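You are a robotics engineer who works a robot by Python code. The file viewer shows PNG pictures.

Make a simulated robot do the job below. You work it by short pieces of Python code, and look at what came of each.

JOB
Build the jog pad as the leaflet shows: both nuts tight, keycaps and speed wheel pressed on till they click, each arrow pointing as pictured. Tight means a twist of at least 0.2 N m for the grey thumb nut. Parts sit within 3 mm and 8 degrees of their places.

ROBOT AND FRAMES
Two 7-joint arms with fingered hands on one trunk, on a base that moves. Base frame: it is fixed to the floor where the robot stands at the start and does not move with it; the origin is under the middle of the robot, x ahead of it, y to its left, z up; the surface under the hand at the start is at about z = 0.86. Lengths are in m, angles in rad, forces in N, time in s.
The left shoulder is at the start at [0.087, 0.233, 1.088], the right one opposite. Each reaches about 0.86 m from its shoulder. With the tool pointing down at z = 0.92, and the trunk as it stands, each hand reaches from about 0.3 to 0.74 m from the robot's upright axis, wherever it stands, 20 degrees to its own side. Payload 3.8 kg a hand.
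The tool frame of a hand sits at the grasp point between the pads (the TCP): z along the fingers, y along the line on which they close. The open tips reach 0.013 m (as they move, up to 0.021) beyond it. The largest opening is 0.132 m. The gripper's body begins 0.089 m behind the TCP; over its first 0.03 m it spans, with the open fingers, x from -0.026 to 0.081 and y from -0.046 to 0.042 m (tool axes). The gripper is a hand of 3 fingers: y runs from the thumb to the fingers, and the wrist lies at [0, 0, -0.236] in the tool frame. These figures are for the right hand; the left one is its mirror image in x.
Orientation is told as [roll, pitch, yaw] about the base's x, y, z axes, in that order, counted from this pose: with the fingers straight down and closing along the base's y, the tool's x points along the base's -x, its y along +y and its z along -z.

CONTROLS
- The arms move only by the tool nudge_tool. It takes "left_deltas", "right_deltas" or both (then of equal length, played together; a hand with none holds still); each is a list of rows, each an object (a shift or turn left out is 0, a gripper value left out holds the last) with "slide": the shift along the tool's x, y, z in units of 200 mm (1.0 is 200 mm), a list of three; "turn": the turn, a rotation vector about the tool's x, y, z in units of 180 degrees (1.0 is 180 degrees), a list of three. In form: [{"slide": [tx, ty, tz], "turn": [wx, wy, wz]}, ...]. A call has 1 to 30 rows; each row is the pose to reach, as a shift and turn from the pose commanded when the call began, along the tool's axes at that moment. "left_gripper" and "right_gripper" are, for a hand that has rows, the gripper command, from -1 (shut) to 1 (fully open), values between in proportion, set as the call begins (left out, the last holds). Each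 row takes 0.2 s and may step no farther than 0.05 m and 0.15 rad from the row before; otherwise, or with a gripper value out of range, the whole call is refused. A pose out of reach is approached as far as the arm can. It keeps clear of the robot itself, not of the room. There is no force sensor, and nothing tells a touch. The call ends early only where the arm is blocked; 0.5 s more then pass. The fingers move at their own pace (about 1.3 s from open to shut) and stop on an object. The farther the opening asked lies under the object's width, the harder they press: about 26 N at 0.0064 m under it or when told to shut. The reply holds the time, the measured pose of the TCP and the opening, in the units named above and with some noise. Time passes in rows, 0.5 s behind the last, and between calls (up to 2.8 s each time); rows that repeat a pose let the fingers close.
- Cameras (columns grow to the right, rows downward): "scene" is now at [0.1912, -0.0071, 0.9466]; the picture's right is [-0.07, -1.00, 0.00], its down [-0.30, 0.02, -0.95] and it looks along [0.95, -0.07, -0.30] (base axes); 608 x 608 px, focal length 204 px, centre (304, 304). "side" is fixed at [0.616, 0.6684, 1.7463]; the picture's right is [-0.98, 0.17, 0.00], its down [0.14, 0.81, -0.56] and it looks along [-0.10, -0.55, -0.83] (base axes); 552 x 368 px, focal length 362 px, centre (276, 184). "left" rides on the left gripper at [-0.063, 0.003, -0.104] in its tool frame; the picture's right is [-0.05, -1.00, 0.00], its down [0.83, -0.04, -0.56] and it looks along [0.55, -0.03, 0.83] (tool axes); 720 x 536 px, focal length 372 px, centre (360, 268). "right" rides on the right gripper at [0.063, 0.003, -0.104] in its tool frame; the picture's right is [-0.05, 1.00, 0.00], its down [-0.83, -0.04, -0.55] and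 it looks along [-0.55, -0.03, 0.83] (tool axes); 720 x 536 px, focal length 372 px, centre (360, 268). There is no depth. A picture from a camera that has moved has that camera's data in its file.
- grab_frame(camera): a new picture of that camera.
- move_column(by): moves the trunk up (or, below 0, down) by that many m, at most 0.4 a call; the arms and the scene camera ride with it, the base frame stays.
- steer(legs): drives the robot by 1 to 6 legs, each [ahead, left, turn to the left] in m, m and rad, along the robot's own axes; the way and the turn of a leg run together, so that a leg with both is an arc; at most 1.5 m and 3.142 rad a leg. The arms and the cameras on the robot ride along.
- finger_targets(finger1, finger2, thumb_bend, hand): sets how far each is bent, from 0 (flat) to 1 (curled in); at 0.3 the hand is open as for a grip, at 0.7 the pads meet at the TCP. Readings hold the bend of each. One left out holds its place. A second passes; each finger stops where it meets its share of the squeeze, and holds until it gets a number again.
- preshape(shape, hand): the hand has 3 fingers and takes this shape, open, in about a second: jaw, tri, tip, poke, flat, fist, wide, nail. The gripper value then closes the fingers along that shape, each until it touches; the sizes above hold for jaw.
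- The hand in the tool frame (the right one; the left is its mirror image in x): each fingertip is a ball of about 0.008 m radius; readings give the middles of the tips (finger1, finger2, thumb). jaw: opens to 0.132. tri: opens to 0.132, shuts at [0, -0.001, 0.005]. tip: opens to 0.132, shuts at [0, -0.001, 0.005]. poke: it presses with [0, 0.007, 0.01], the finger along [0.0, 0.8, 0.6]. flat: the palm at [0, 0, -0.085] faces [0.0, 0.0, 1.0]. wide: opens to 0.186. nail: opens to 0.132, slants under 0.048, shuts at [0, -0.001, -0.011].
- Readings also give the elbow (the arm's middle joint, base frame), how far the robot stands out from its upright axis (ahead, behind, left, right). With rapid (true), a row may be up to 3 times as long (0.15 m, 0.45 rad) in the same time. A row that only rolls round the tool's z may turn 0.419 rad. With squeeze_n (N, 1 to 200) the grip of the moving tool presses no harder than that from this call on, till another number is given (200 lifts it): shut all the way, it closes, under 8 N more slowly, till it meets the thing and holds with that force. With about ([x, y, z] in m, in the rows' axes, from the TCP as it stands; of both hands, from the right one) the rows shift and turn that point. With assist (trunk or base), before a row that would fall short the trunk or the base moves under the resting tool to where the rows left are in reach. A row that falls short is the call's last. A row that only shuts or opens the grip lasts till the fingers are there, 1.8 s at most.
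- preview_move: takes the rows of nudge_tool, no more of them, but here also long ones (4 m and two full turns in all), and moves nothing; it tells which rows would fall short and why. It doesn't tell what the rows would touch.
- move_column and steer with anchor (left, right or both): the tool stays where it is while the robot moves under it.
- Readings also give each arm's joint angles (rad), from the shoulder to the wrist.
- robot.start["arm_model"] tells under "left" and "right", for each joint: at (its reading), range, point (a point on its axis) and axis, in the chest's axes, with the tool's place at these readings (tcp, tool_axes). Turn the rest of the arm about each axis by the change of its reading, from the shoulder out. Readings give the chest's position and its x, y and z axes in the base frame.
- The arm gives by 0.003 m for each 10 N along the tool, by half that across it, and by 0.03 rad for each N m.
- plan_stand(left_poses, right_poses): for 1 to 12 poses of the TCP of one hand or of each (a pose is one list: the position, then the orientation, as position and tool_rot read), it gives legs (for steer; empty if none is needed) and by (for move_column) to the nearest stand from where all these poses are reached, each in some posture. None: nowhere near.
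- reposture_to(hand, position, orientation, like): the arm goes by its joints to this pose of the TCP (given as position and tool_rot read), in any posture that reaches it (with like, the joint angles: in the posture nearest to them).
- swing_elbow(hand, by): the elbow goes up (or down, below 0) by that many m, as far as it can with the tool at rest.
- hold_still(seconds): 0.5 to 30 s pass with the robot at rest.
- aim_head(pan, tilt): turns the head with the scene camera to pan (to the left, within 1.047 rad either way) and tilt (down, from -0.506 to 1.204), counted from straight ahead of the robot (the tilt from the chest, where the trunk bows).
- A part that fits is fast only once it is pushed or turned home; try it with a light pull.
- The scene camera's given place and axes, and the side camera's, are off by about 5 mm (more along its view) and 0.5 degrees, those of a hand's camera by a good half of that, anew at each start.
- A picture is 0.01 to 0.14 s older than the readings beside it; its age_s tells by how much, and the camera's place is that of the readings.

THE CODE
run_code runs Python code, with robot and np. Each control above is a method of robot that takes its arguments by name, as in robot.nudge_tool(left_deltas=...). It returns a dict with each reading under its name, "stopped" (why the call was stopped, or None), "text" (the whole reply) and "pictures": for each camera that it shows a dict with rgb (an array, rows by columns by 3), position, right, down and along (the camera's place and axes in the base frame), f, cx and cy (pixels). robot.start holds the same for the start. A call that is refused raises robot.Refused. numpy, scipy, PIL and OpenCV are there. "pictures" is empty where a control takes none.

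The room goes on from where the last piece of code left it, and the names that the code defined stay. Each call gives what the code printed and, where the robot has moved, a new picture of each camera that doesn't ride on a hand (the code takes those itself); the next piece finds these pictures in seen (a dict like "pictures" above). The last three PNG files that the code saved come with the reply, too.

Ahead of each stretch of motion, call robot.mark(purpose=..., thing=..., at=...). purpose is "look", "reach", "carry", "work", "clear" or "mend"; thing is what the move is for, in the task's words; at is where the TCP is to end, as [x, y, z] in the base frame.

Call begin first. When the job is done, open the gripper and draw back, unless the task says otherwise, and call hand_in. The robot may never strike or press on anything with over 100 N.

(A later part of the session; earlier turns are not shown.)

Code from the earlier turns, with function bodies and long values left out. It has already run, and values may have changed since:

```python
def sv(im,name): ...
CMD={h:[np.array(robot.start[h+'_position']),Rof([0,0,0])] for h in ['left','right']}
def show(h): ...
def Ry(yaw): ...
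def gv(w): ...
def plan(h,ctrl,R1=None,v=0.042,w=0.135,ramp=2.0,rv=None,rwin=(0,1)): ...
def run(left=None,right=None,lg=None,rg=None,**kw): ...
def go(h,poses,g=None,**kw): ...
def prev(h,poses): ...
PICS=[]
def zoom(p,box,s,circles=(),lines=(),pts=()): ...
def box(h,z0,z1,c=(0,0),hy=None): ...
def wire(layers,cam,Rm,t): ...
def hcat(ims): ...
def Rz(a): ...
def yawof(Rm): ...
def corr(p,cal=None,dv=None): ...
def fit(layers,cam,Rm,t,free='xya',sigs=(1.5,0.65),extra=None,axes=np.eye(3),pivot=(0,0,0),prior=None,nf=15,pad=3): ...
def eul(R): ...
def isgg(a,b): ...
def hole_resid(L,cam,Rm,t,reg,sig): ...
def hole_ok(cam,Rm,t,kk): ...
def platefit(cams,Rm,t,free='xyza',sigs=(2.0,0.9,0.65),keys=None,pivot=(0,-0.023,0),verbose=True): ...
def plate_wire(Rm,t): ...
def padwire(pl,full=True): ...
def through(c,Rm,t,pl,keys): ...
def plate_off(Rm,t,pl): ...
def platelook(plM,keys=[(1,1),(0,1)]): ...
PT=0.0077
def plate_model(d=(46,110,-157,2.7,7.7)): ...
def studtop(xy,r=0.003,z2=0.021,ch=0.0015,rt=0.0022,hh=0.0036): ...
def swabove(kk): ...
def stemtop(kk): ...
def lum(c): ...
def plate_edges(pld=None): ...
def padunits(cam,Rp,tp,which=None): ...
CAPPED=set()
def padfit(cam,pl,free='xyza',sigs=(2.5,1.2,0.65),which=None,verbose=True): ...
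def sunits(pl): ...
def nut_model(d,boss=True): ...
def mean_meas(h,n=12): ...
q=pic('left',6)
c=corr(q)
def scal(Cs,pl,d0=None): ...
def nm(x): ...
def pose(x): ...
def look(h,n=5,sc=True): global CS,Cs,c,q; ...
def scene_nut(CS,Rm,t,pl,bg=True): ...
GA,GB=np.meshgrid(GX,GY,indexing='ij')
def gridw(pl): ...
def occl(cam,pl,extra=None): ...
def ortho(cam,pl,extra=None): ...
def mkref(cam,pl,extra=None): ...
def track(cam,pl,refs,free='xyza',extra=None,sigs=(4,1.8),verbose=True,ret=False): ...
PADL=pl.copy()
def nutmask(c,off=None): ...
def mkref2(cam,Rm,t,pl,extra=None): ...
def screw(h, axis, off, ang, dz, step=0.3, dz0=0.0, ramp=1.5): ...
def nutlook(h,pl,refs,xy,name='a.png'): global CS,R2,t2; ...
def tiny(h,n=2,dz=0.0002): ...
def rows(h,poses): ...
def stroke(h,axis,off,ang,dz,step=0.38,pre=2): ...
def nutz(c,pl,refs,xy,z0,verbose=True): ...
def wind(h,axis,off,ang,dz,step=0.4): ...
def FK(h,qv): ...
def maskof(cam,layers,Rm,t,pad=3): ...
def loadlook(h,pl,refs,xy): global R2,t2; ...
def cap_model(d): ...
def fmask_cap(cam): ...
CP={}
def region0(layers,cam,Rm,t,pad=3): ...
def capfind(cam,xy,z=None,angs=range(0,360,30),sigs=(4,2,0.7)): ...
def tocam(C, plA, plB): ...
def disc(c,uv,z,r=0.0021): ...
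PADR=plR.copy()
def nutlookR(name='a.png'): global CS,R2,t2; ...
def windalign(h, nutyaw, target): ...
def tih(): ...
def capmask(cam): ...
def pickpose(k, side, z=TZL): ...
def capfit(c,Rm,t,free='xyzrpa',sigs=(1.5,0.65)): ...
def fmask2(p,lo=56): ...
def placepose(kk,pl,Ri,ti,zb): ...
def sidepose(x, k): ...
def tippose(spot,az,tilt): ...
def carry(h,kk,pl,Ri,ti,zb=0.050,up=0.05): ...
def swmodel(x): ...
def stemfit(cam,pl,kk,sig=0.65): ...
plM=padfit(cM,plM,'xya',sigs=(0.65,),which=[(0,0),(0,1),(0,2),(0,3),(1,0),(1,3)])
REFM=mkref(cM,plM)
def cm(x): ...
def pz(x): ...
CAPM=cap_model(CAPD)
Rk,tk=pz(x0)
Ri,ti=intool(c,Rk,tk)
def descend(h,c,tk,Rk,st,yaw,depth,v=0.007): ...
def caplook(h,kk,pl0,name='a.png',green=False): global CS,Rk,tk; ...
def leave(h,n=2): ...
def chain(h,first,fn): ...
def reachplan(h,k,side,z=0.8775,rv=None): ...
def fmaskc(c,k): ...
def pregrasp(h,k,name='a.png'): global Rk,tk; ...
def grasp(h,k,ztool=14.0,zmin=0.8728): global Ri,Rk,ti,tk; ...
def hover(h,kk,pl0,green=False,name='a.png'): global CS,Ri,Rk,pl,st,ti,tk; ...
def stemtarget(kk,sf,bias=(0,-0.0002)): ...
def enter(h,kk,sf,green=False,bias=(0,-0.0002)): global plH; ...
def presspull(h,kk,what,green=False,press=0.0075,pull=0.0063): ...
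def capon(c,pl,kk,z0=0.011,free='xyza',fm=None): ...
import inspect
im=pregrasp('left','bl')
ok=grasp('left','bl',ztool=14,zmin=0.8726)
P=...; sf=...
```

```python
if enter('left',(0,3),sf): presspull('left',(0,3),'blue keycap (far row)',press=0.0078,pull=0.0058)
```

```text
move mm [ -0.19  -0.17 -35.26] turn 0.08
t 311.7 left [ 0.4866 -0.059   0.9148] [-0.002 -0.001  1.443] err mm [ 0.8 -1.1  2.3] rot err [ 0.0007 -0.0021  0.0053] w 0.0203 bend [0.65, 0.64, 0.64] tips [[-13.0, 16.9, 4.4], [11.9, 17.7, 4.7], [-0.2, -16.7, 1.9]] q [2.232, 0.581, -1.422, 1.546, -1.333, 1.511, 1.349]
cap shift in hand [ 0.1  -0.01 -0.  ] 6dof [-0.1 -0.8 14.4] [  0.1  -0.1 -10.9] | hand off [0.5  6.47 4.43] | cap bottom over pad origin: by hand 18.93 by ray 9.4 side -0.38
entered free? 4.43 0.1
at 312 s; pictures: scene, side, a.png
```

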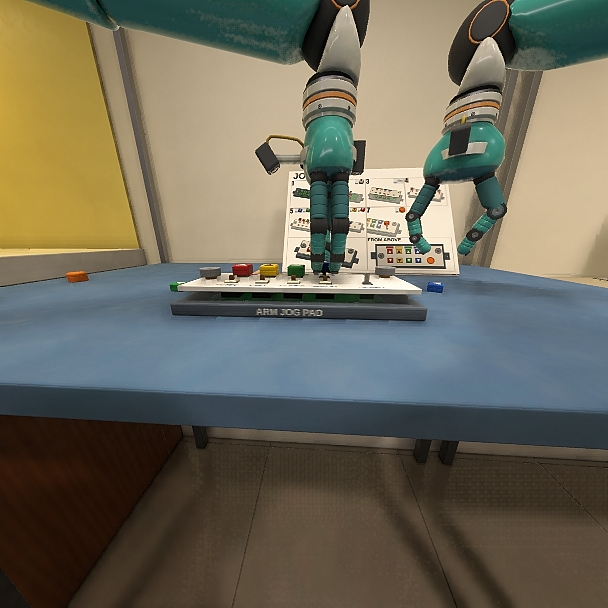

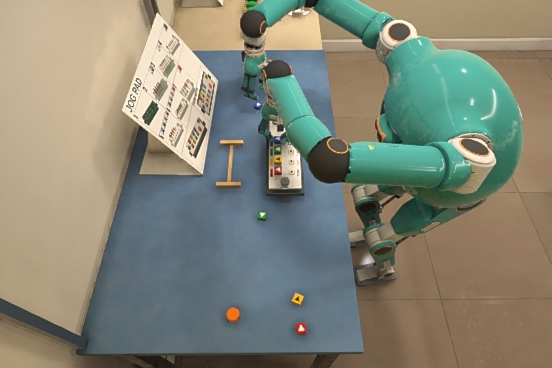

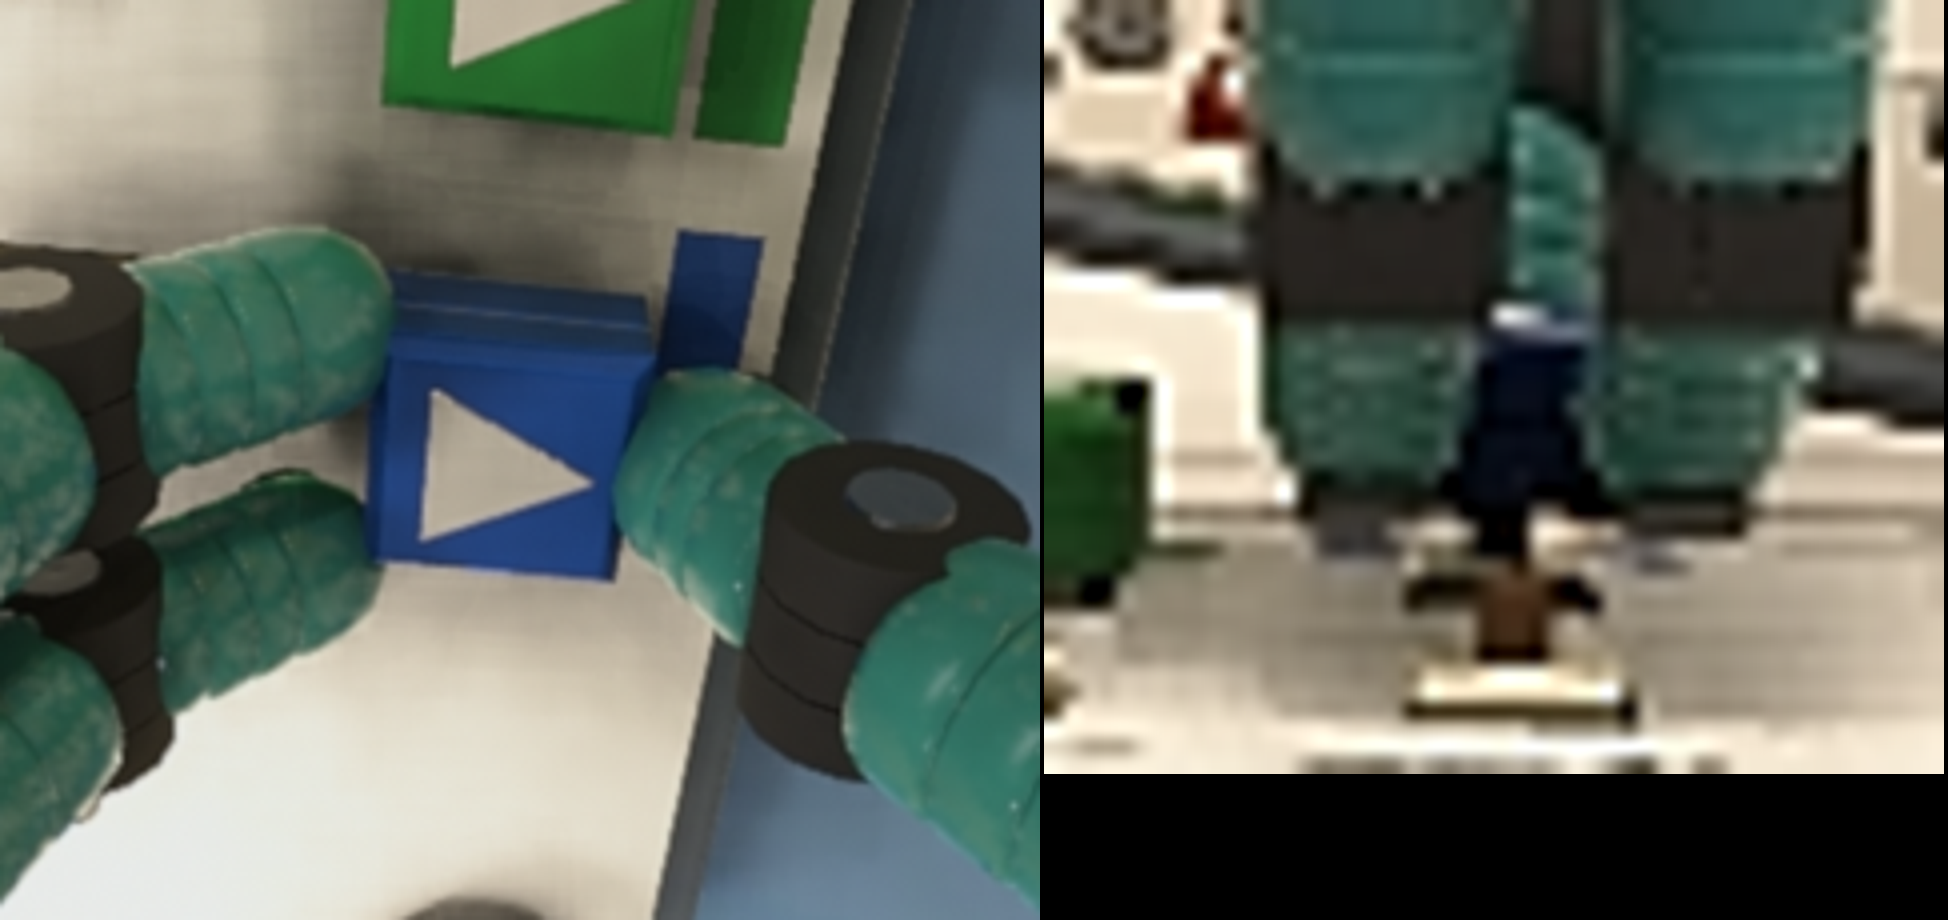

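```python
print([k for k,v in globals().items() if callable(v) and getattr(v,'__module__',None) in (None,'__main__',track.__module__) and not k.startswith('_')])
print(REFM.keys(), GA.shape, GA.min(),GA.max(),GB.min(),GB.max(),PT)
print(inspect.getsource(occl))
sv(np.dstack([REFM['g']*(0.4+0.6*REFM['ok'])]*3).astype(np.uint8),'a.png')
sv(np.hstack([PICS[-2]['rgb'],PICS[-1]['rgb']]),'b.png')
```

```text
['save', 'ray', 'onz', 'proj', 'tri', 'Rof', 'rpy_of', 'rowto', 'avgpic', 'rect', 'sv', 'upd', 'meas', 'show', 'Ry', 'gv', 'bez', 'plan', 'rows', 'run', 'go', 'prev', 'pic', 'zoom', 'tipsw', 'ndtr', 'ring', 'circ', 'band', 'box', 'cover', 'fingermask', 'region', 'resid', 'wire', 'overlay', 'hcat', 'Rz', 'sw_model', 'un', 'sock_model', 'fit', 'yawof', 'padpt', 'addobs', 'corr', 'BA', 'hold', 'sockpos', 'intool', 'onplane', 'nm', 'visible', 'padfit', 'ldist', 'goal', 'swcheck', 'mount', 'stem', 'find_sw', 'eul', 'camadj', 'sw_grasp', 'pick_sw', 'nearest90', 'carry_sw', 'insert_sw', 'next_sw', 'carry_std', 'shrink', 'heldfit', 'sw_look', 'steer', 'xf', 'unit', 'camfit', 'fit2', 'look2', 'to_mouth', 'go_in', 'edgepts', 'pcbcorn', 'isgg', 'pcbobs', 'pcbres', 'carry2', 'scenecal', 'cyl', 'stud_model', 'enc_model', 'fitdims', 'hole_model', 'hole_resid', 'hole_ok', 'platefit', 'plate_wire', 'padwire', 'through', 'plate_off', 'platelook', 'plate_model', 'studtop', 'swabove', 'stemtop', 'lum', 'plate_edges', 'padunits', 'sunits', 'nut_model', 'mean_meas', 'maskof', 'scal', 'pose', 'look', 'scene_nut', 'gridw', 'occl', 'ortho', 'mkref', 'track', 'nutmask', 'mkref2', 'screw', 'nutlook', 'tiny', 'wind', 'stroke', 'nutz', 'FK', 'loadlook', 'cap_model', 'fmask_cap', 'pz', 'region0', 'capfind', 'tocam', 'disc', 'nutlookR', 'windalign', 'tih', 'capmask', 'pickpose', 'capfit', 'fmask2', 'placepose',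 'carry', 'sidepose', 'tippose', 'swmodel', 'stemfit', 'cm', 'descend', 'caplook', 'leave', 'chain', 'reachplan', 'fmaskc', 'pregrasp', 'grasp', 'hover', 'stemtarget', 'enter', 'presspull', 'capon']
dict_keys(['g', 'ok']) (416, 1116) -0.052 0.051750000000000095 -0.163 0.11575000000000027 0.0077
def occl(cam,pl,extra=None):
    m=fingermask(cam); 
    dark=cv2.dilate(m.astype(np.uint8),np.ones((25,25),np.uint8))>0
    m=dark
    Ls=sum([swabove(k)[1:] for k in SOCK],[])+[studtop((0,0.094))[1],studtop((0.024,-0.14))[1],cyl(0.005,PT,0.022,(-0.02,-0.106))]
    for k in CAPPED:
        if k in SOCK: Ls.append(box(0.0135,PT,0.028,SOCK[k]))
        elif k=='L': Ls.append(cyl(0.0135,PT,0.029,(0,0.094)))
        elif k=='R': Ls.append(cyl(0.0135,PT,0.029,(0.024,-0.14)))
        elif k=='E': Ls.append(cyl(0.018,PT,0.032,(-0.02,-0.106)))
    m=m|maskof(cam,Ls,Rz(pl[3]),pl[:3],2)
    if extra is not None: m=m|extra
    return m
at 312 s; pictures: a.png, b.png
```

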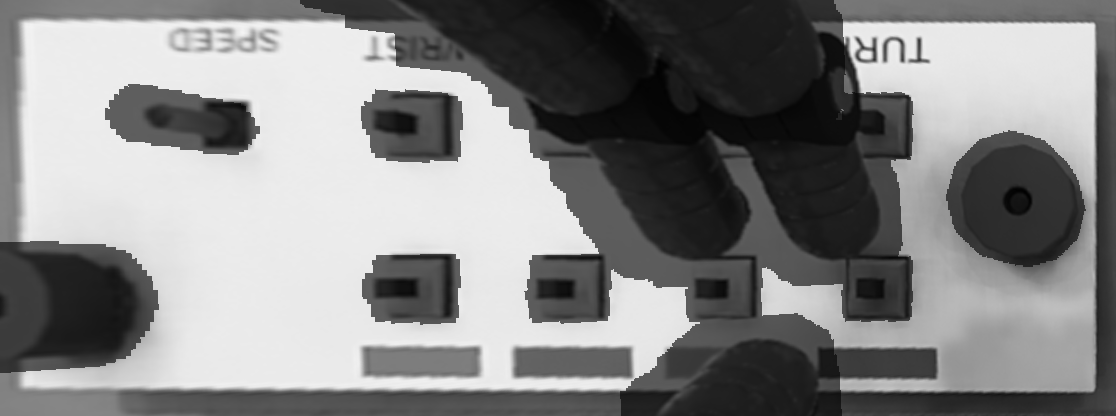

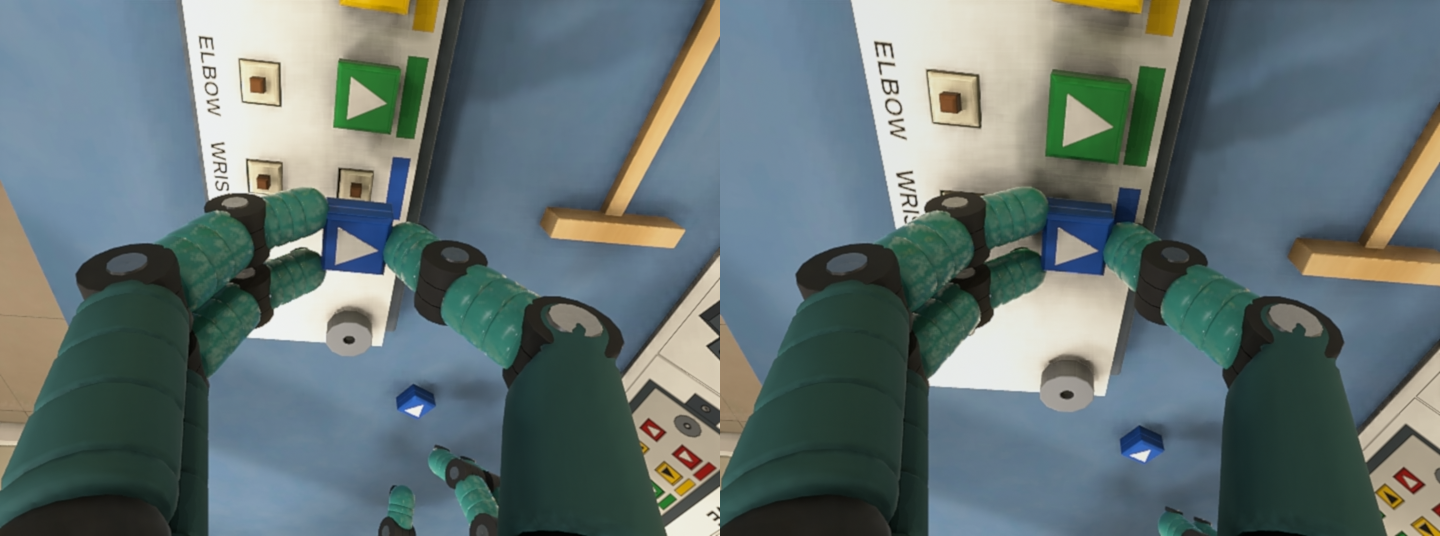

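```python
def heldmask(cc):
    return maskof(cc,[box(0.014,-0.001,0.016,(0,0))],cc['R']@np.diag([1,-1,-1.]),cc['tcp']+cc['R']@[0,0,0.0145],5)
REFS=[REFM]
for i in (122,130,136,145):
    cc=corr(PICS[i]); ex=heldmask(cc)
    p1=track(cc,plM,REFS,extra=ex,sigs=(6,3,1.8))
    p2=track(cc,p1,REFS,free='xyzrpa',extra=ex,sigs=(1.8,))
    REFS.append(mkref(cc,p1,ex))
    if i==145: pl145=p1
for i in (137,141,142,146):
    cc=corr(PICS[i]); p1=track(cc,plM,REFS[::-1],extra=heldmask(cc),sigs=(6,3,1.8))
sv(np.vstack([np.dstack([r['g']*(0.4+0.6*r['ok'])]*3).astype(np.uint8)[::1] for r in REFS[2:]]),'a.png')
```

```text
track [ 476.72    0.25  883.7  -174.  ] [0. 0.] 129 0.156
track [ 476.82    0.32  884.26 -174.84] [ 3.5 -5.1] 134 0.128
track [ 476.14    1.75  884.03 -171.91] [0. 0.] 84 0.131
track [ 476.27    1.74  884.6  -173.2 ] [ 4.3 -1. ] 84 0.087
track [ 476.9     2.8   883.09 -172.41] [0. 0.] 45 0.143
track [ 476.84    2.8   882.96 -171.92] [-1.5 -3.5] 46 0.138
track [ 477.5     3.28  884.33 -178.64] [0. 0.] 40 0.14
track [ 477.47    3.3   884.42 -177.66] [ 0.5 -7.7] 42 0.157
track [ 476.49    2.06  882.7  -168.14] [0. 0.] 78 0.128
track [ 476.56    2.93  879.81 -166.02] [0. 0.] 69 0.136
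track [ 476.87    2.53  884.89 -168.41] [0. 0.] 84 0.142
track [ 476.92    2.97  884.3  -177.7 ] [0. 0.] 61 0.129
at 312 s; pictures: a.png
```

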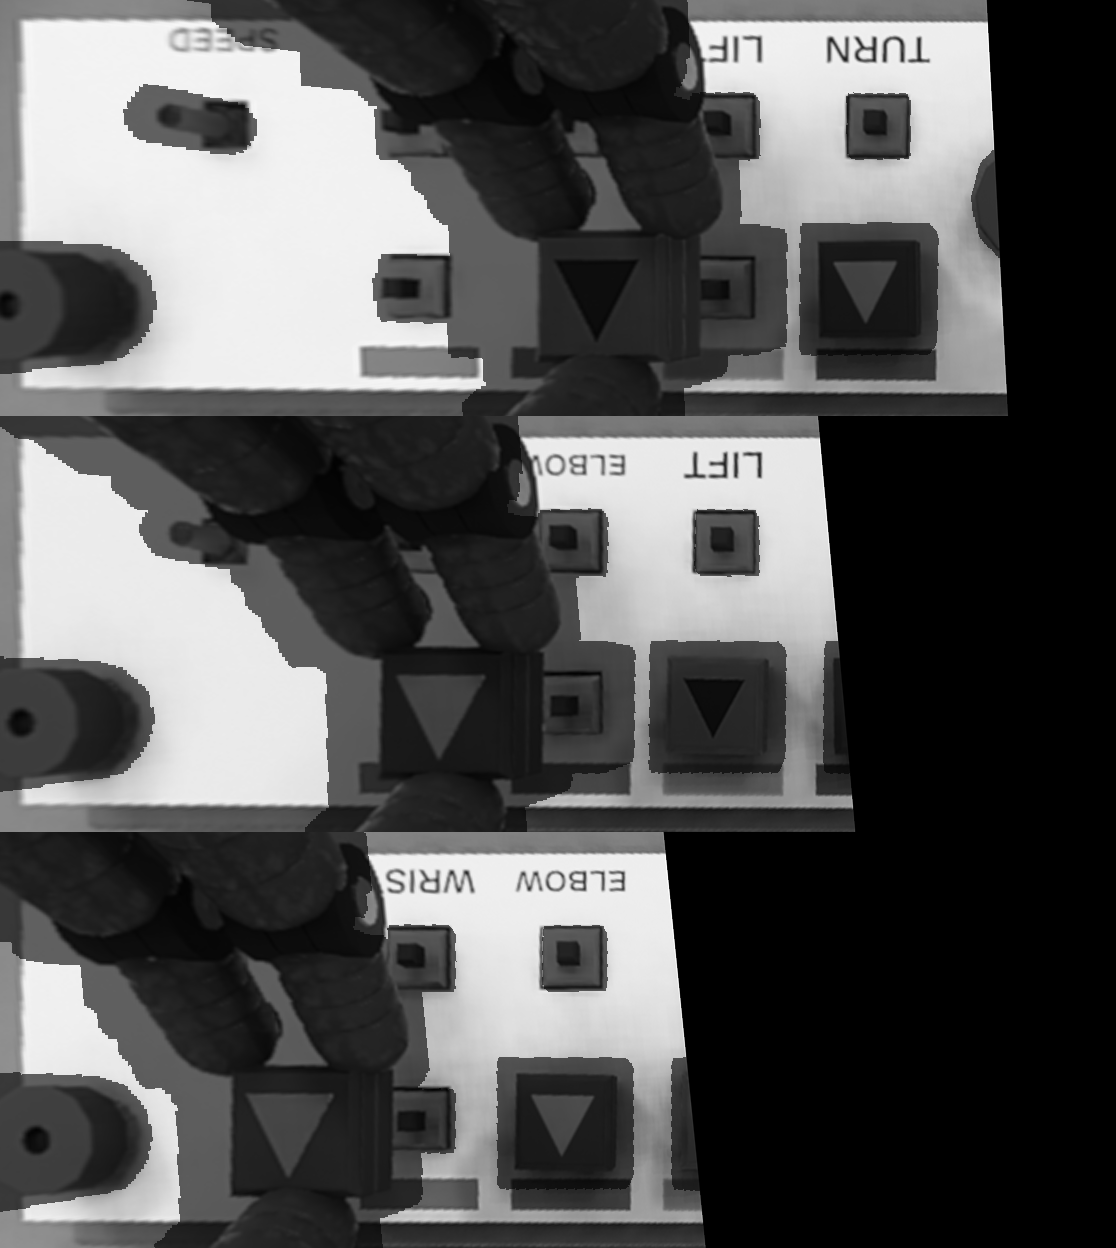

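```python
REFH=[REFS[-1]]
src=inspect.getsource(caplook).replace("track(c,pl0,[REFM],extra=maskof(c,CAPM,Rk,tk,5),sigs=(4,1.8),verbose=False)","track(c,pl0,REFH+REFS[::-1],extra=maskof(c,CAPM,Rk,tk,5),sigs=(6,3,1.8),verbose=False)")
exec(src,globals())
plH=np.array([0.47692,0.00297,0.8843,-0.1777])
presspull('left',(0,3),'blue keycap (far row)',press=0.0072,pull=0.0058)
```

```text
t 312.9 left [ 0.4845 -0.0595  0.9086] [-0.002  0.001  1.443] err mm [-1.3 -1.6  3.3] rot err [-0.0013 -0.0019  0.0053] w 0.0201 bend [0.65, 0.65, 0.64] tips [[-12.1, 16.3, 4.0], [12.2, 17.5, 4.8], [-0.2, -16.7, 1.9]] q [2.224, 0.581, -1.426, 1.553, -1.342, 1.501, 1.353]
cap shift in hand [ 0.65  0.04 -0.  ] 6dof [-0.  -0.7 13.3] [ -0.5  -0.2 -10.8] | hand off [-0.34  0.07  1.63] | cap bottom over pad origin: by hand 8.3 by ray 11.01 side -0.13
t 313.6 left [ 0.4847 -0.0587  0.9104] [-0.001  0.     1.441] err mm [-1.1 -0.8 -0.7] rot err [-0.0001 -0.001   0.0033] w 0.0196 bend [0.65, 0.65, 0.64] tips [[-11.5, 16.3, 4.7], [12.2, 17.5, 4.8], [-0.2, -16.7, 1.9]] q [2.225, 0.581, -1.426, 1.55, -1.337, 1.506, 1.351]
cap shift in hand [ 0.16  0.04 -0.  ] 6dof [ 0.2 -0.7 14.3] [ -0.9   0.  -10.8] | hand off [-0.25  0.33 -2.95] | cap bottom over pad origin: by hand 9.51 by ray 11.0 side -0.04
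at 314 s; pictures: scene, side, b.png, c.png
```

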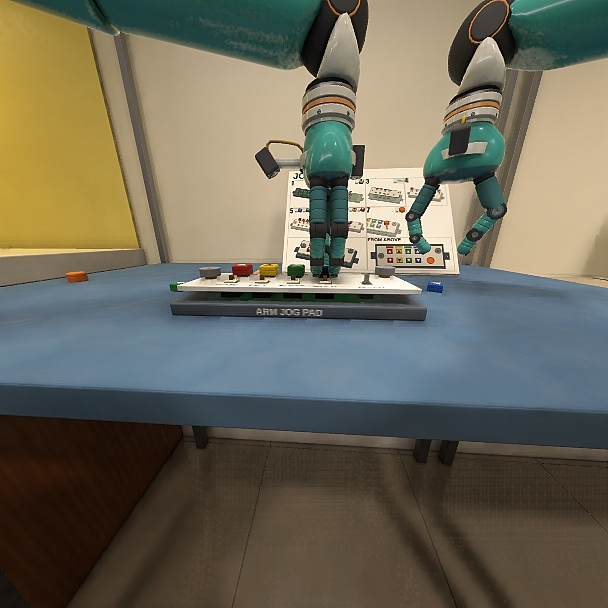

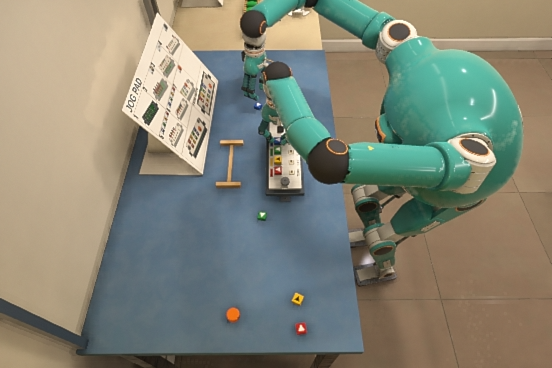

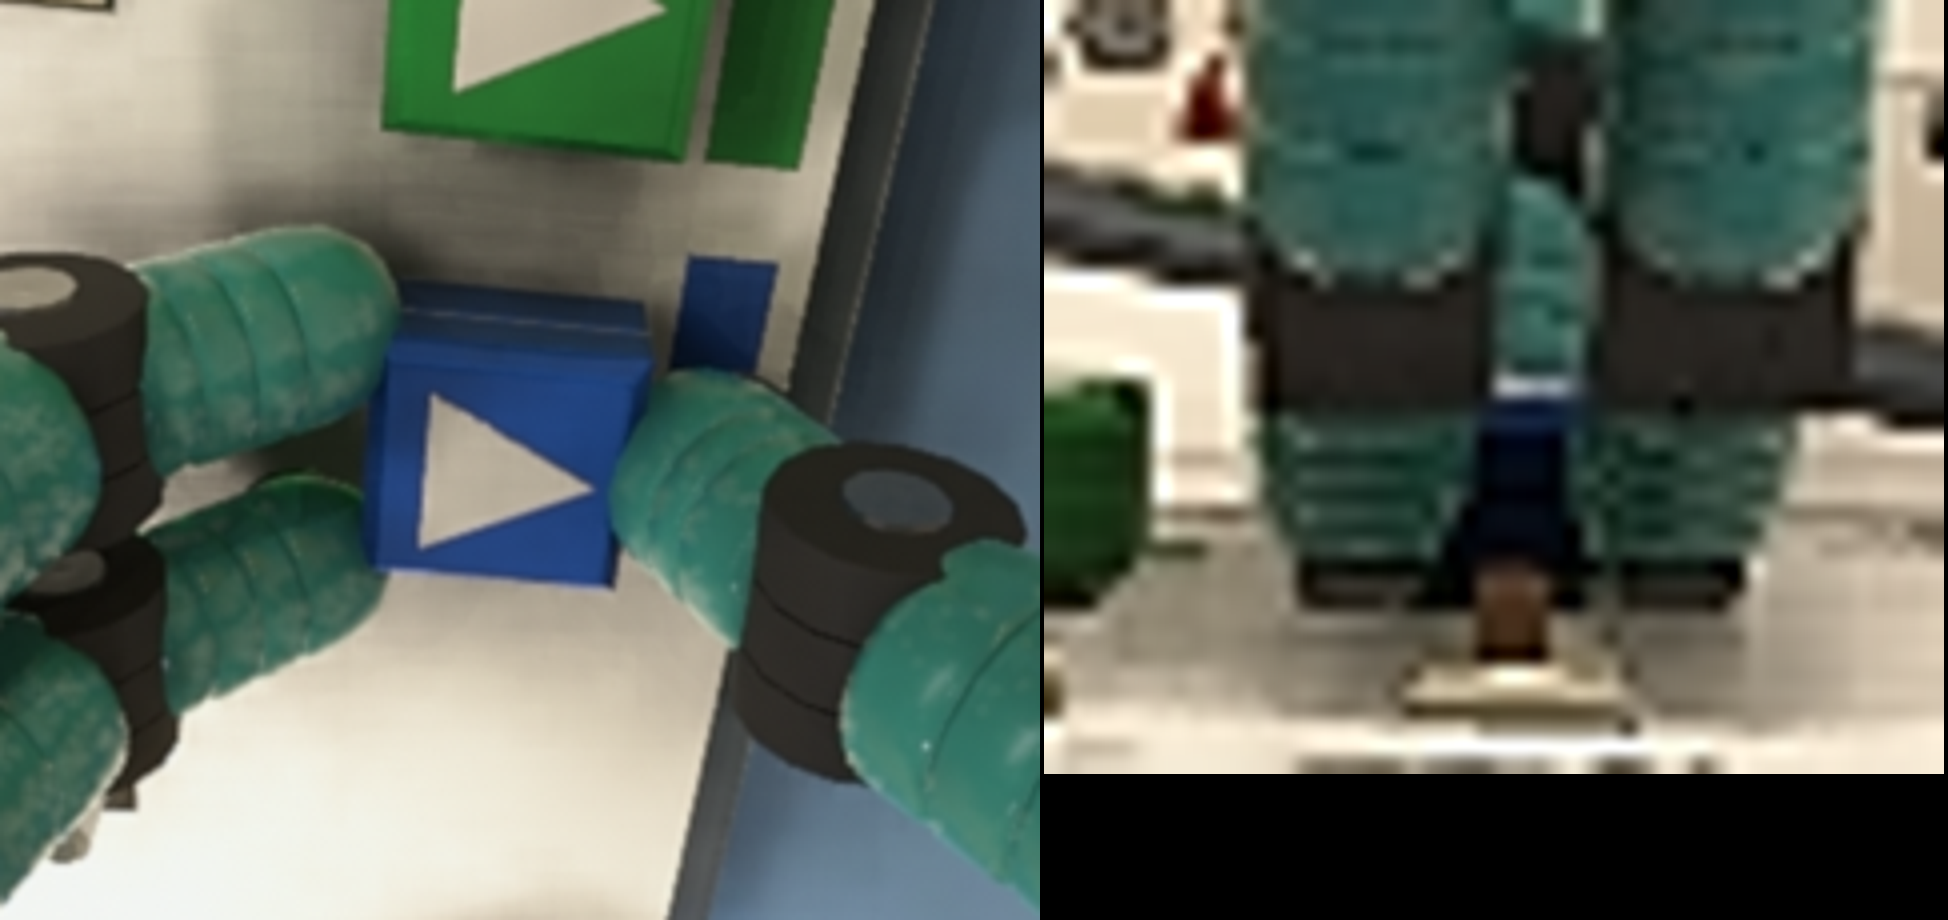

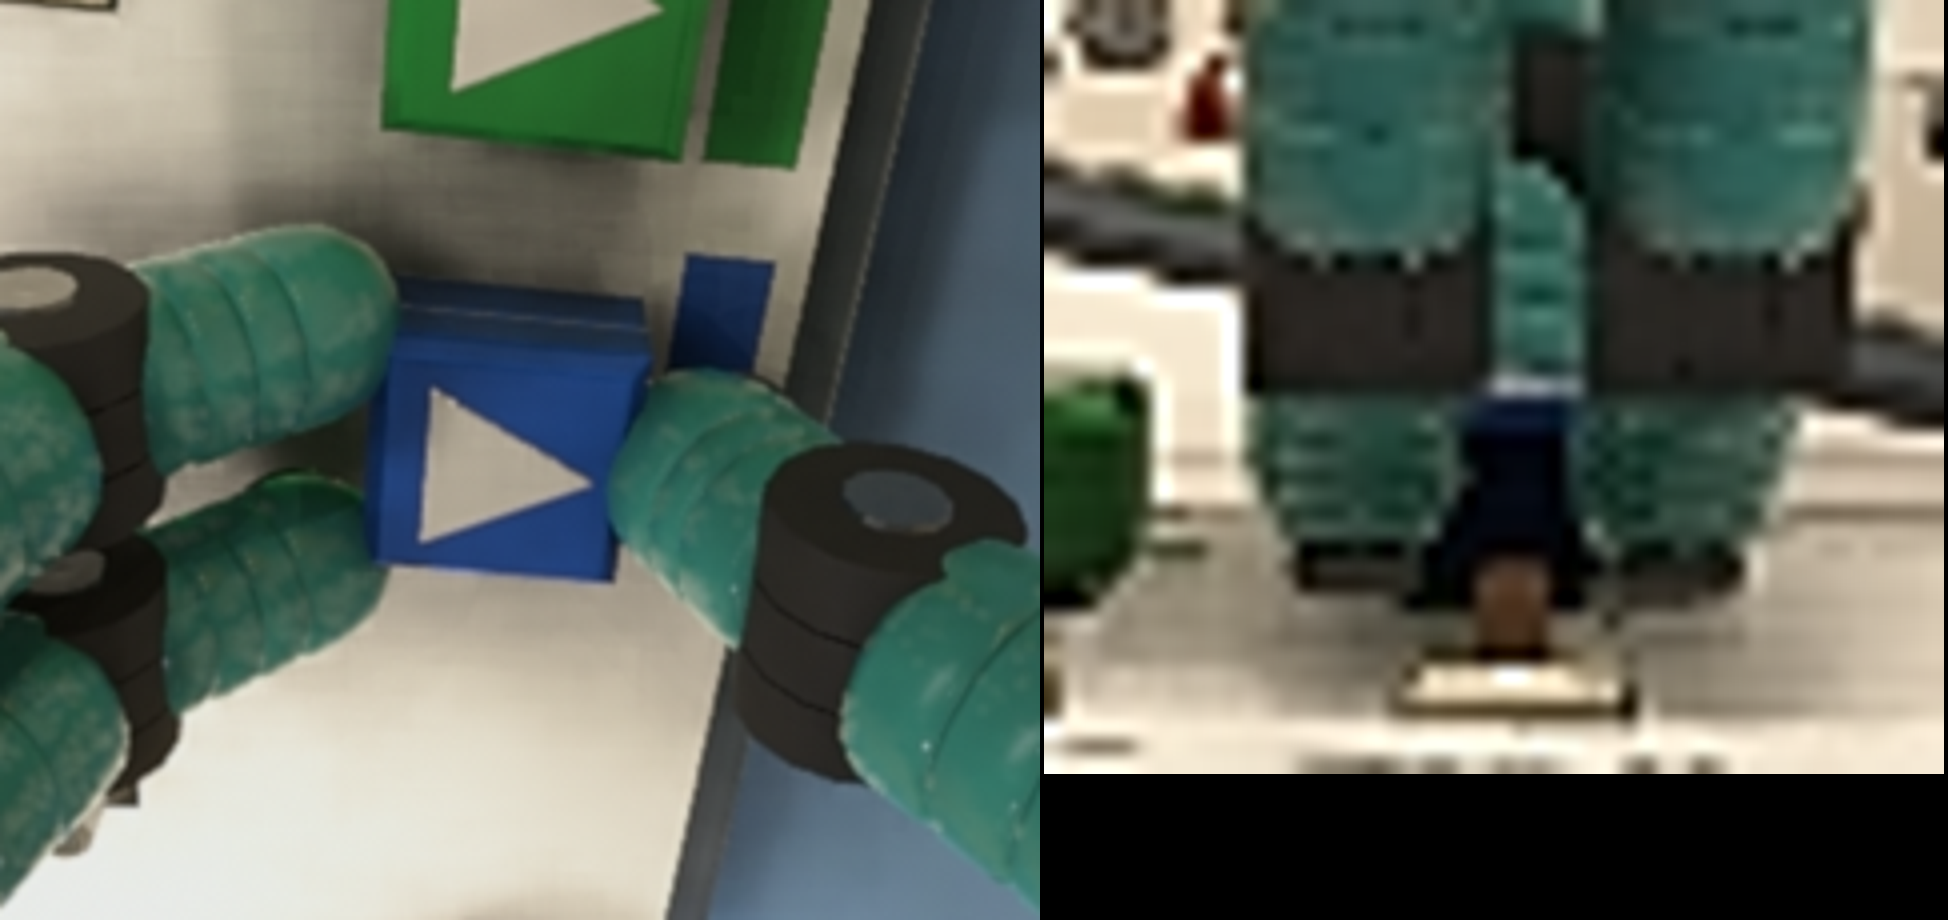

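```python
CAPPED.add((0,3))
ims=[]
for i in (143,128):
    cc=corr(PICS[i]); L=[]
    for k in ('r2','y2','g1'): L+=wire(CAPM,cc,Rz(CP[k][2]),np.r_[CP[k][:2],0.8593])
    ims.append(zoom(cc,(0,0,720,536),1.35,lines=L))
sv(hcat(ims),'a.png')
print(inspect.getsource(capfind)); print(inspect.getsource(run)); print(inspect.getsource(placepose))
```

```text
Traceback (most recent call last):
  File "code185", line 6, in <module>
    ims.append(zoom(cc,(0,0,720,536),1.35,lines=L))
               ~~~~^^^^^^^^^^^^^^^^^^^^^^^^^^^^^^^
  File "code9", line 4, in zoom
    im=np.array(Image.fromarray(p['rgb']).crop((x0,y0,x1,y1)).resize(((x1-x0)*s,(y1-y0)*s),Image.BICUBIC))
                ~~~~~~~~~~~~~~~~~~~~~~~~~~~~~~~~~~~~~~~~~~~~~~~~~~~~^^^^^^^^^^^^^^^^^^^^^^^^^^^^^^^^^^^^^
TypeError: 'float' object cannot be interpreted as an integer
at 314 s; pictures: none, as the robot has not moved
```

```python
ims=[]
for i in (143,128):
    cc=corr(PICS[i]); L=[]
    for k in ('r2','y2','g1'): L+=wire(CAPM,cc,Rz(CP[k][2]),np.r_[CP[k][:2],0.8593])
    ims.append(zoom(cc,(0,0,720,536),1,lines=L))
sv(hcat(ims),'a.png')
```

```text
at 314 s; pictures: a.png
```

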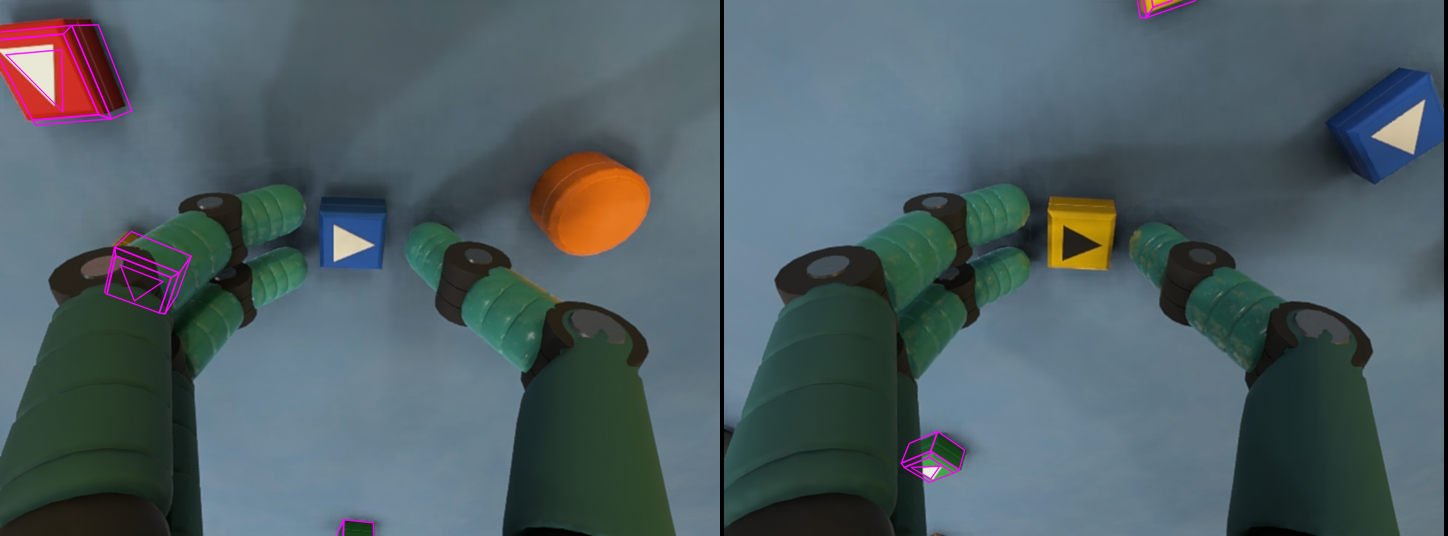

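```python
cc=corr(PICS[143]); cc['fm']=fmask2(cc)
R_,t_,e=fit(CAPM,cc,Rz(CP['r2'][2]),np.r_[CP['r2'][:2],0.8589],'xya',sigs=(4,2,0.8)); print(t_,eul(R_),e)
if np.linalg.norm(t_[:2]-CP['r2'][:2])<0.004: CP['r2']=np.r_[t_[:2],np.radians(eul(R_)[2])]
P=chain('left',leave('left'),lambda:reachplan('left','r2',-90,z=0.8775))
print([round((yawof(R_)+360)%360-180) for p_,R_ in P])
PR=plan('right',[np.r_[CP['bR'][:2],0.91],np.r_[CP['bR'][:2],0.8815]],Ry(CP['bR'][2]-np.pi/2),v=0.009)
print(len(P),len(PR),CMD['right'][0]); 
t=prev('left',P); print(t[:300])
robot.mark(purpose='reach',thing='red and blue keycaps (near row)',at=P[-1][0].tolist())
run(left=P,right=PR,lg=gv(0.033)); show('left'); show('right')
im1=pregrasp('left','r2'); GL=(q,c,Rk,tk)
im2=pregrasp('right','bR'); GR=(q,c,Rk,tk)
sv(hcat([im1,im2]),'a.png')
```

```text
[0.5305 0.4813 0.8589] [  0.    0.  -92.7] 6.8244646304788805
[82, 82, 82, 82, 89, 96, 104, 112, 119, 127, 135, 142, 150, 158, 165, 173, 177, 177, 177, 177]
20 8 [ 0.5175 -0.2564  0.9342]
every row is in reach
left fingertips at the last pose, as now bent (base frame): [[0.516, 0.465, 0.872], [0.54, 0.463, 0.872], [0.529, 0.497, 0.874]]
t 318.1 left [0.5276 0.4792 0.8769] [0.002 0.004 3.097] err mm [-2.9 -2.1 -0.6] rot err [-0.0022 -0.0039  0.0025] w 0.0334 bend [0.6, 0.6, 0.6] tips [[-12.2, 24.1, 4.6], [11.7, 24.3, 4.8], [0.3, -25.2, 3.7]] q [1.997, 1.747, -1.653, 1.599, -1.311, 1.391, 1.813]
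t 318.1 right [ 0.516  -0.2561  0.8801] [ 0.     0.003 -0.712] err mm [-1.3  0.5 -1.4] rot err [0.002  0.0023 0.0018] w 0.0345 bend [0.6, 0.6, 0.59] tips [[12.1, 25.3, 4.9], [-11.9, 25.2, 5.1], [-0.7, -26.0, 3.9]] q [1.787, 1.337, -1.164, 1.833, 1.677, -1.587, 0.021]
arrow check 5.8 [22.4, 22.5, 26.3]
cap [0.5323 0.4821 0.8606] -92.6 in tool [ 1.81 -0.83 16.93] rel yaw 90.1 5.8
arrow check 9.3 [25.0, 26.2, 28.2]
cap [ 0.5189 -0.2575  0.8605] 49.1 in tool [-1.84  0.36 20.97] rel yaw 90.0 6.4
at 318 s; pictures: scene, side, a.png
```

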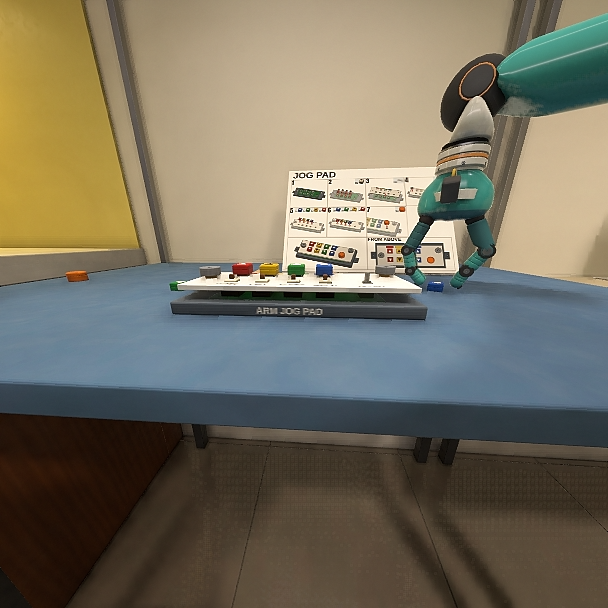

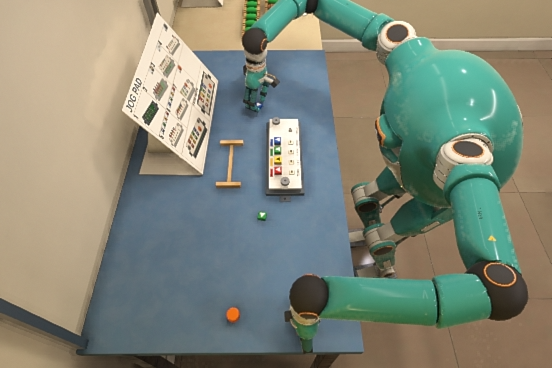

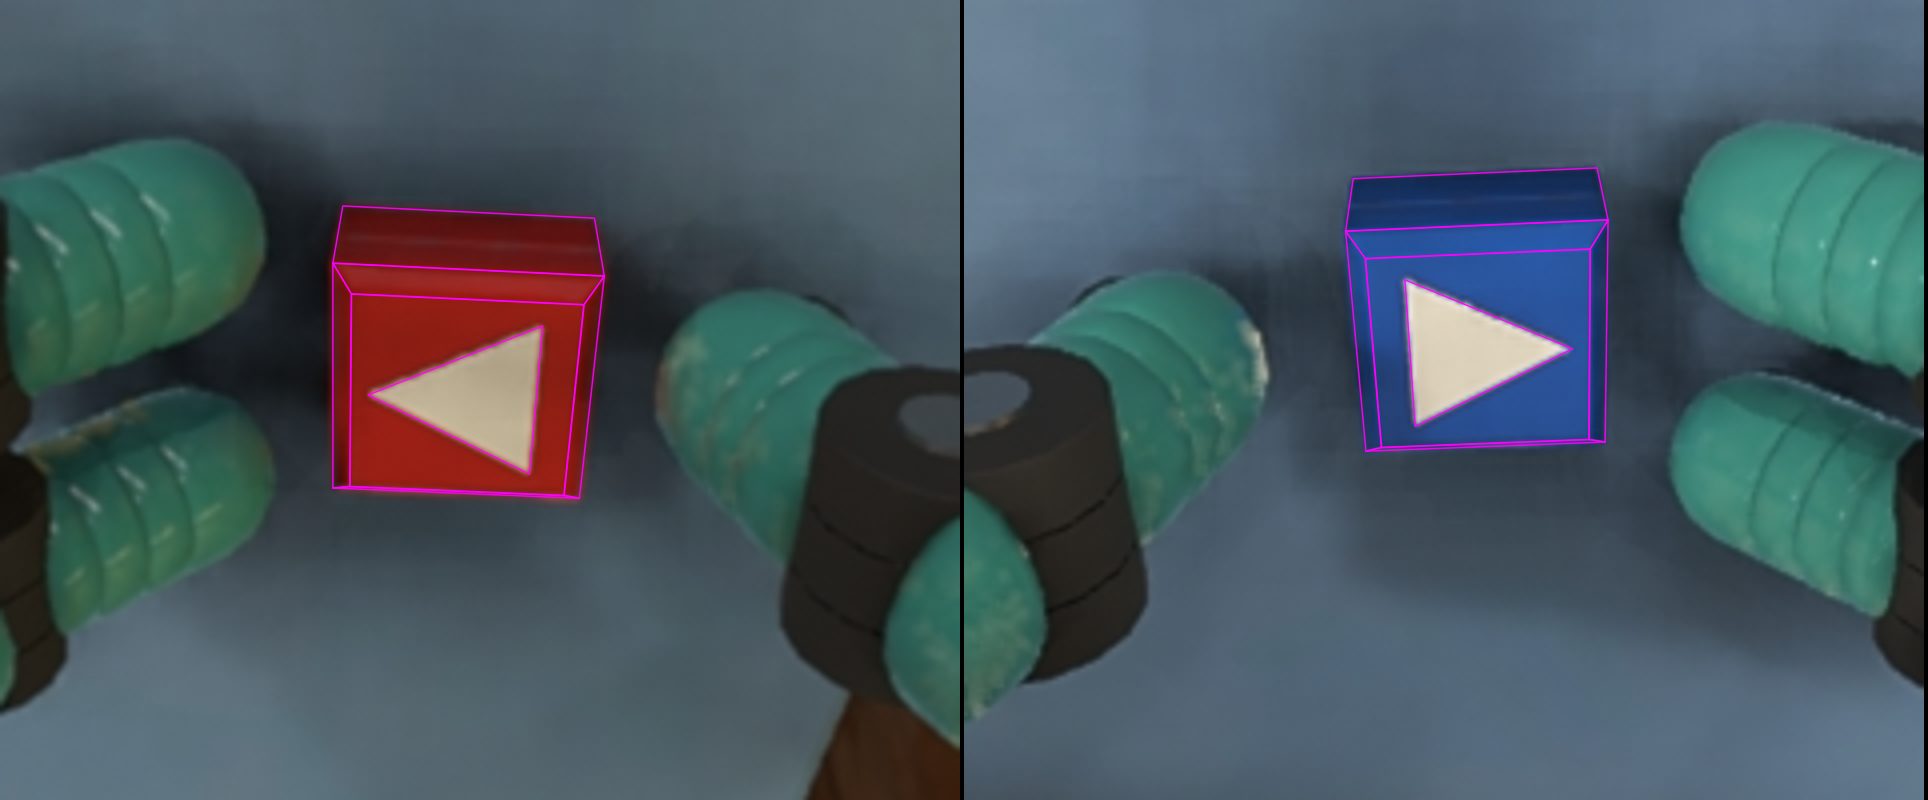

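```python
src=inspect.getsource(hover).replace("pl=track(c,pl0,[REFM],extra=maskof(c,CAPM,Rk,tk,5),sigs=(6,3,1.8))","pl=track(c,pl0,REFS[::-1],extra=maskof(c,CAPM,Rk,tk,5),sigs=(6,3,1.8)); REFH[:]=[mkref(c,pl,maskof(c,CAPM,Rk,tk,5))]")
exec(src,globals())
q,c,Rk,tk=GR
robot.mark(purpose='reach',thing='blue keycap (near row)',at=[0.5189,-0.2575,0.875])
ok=grasp('right','bR',ztool=14.3,zmin=0.8745)
sv(zoom(c,(240,150,480,350),4,lines=wire(CAPM,c,Rk,tk)),'b.png')
if ok:
    P=carry('right',(1,3),PADR,Ri,ti,zb=0.049,up=0.06)
    print([round((yawof(R_)+360)%360-180) for p_,R_ in P],[round(p_[2]*1000) for p_,R_ in P]); t=prev('right',P); print(t[:200])
    if 'every row is in reach' in t:
        robot.mark(purpose='carry',thing='blue keycap (near row)',at=(P[-1][0]-[0,0,0.035]).tolist())
        go('right',P); show('right')
        sf=hover('right',(1,3),PADR)
```

```text
t 320.1 right [ 0.5196 -0.2592  0.8741] [ 0.     0.003 -0.712] err mm [ 0.7 -1.4 -0.4] rot err [0.002  0.0023 0.0018] w 0.0198 bend [0.64, 0.64, 0.64] tips [[11.9, 17.2, 5.2], [-12.5, 17.1, 5.3], [-0.1, -17.3, 4.0]] q [1.775, 1.333, -1.168, 1.827, 1.665, -1.574, 0.014]
cap [ 0.518  -0.257   0.8606] [ 0.2  0.9 51.5] in tool [ 1.28  0.03 13.9 ] 7.3
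grip ok True
[-41, -35, -27, -20, -12, -4, 3, 11, 18, 26, 34, 41, 49, 56, 64, 72, 77, 77] [883, 895, 909, 922, 932, 940, 945, 949, 952, 954, 955, 956, 956, 955, 954, 953, 952, 951]
every row is in reach
right fingertips at the last pose, as now bent (base frame): [[0.428, -0.059, 0.945], [0.433, -0.035, 0.945], [0.464, -0.054, 0.946]]
t 324.2 right [ 0.4466 -0.0505  0.9498] [0.002 0.005 1.35 ] err mm [-0.7  0.6 -1. ] rot err [-0.0044  0.003  -0.0017] w 0.0198 bend [0.64, 0.64, 0.64] tips [[11.9, 17.2, 5.2], [-12.5, 17.1, 5.3], [-0.2, -18.2, 3.5]] q [1.991, 0.862, -1.063, 1.922, 1.749, -1.775, -1.431]
cap [ 0.447  -0.0523  0.937 ] [ -0.5   0.7 170.3] in tool [ 1.24  0.03 13.8 ] 14.6
track [ 477.31    1.87  887.66 -174.34] [0. 0.] 75 0.213
scene [ 4.6  1.5 -3.7 -1.8  5.5 -8.2] 22.8
two views [447.02 -52.29 936.99  -0.53   0.69 170.31] in tool [ 1.21  0.03 13.85] | stem-cap [  0.75   1.14 -32.63] | stem seen (array([-0.2082, -1.5406,  0.3395]), np.float64(5.126248083708455)) ref [ 0.11 -0.34]
at 324 s; pictures: scene, side, b.png, a.png
```

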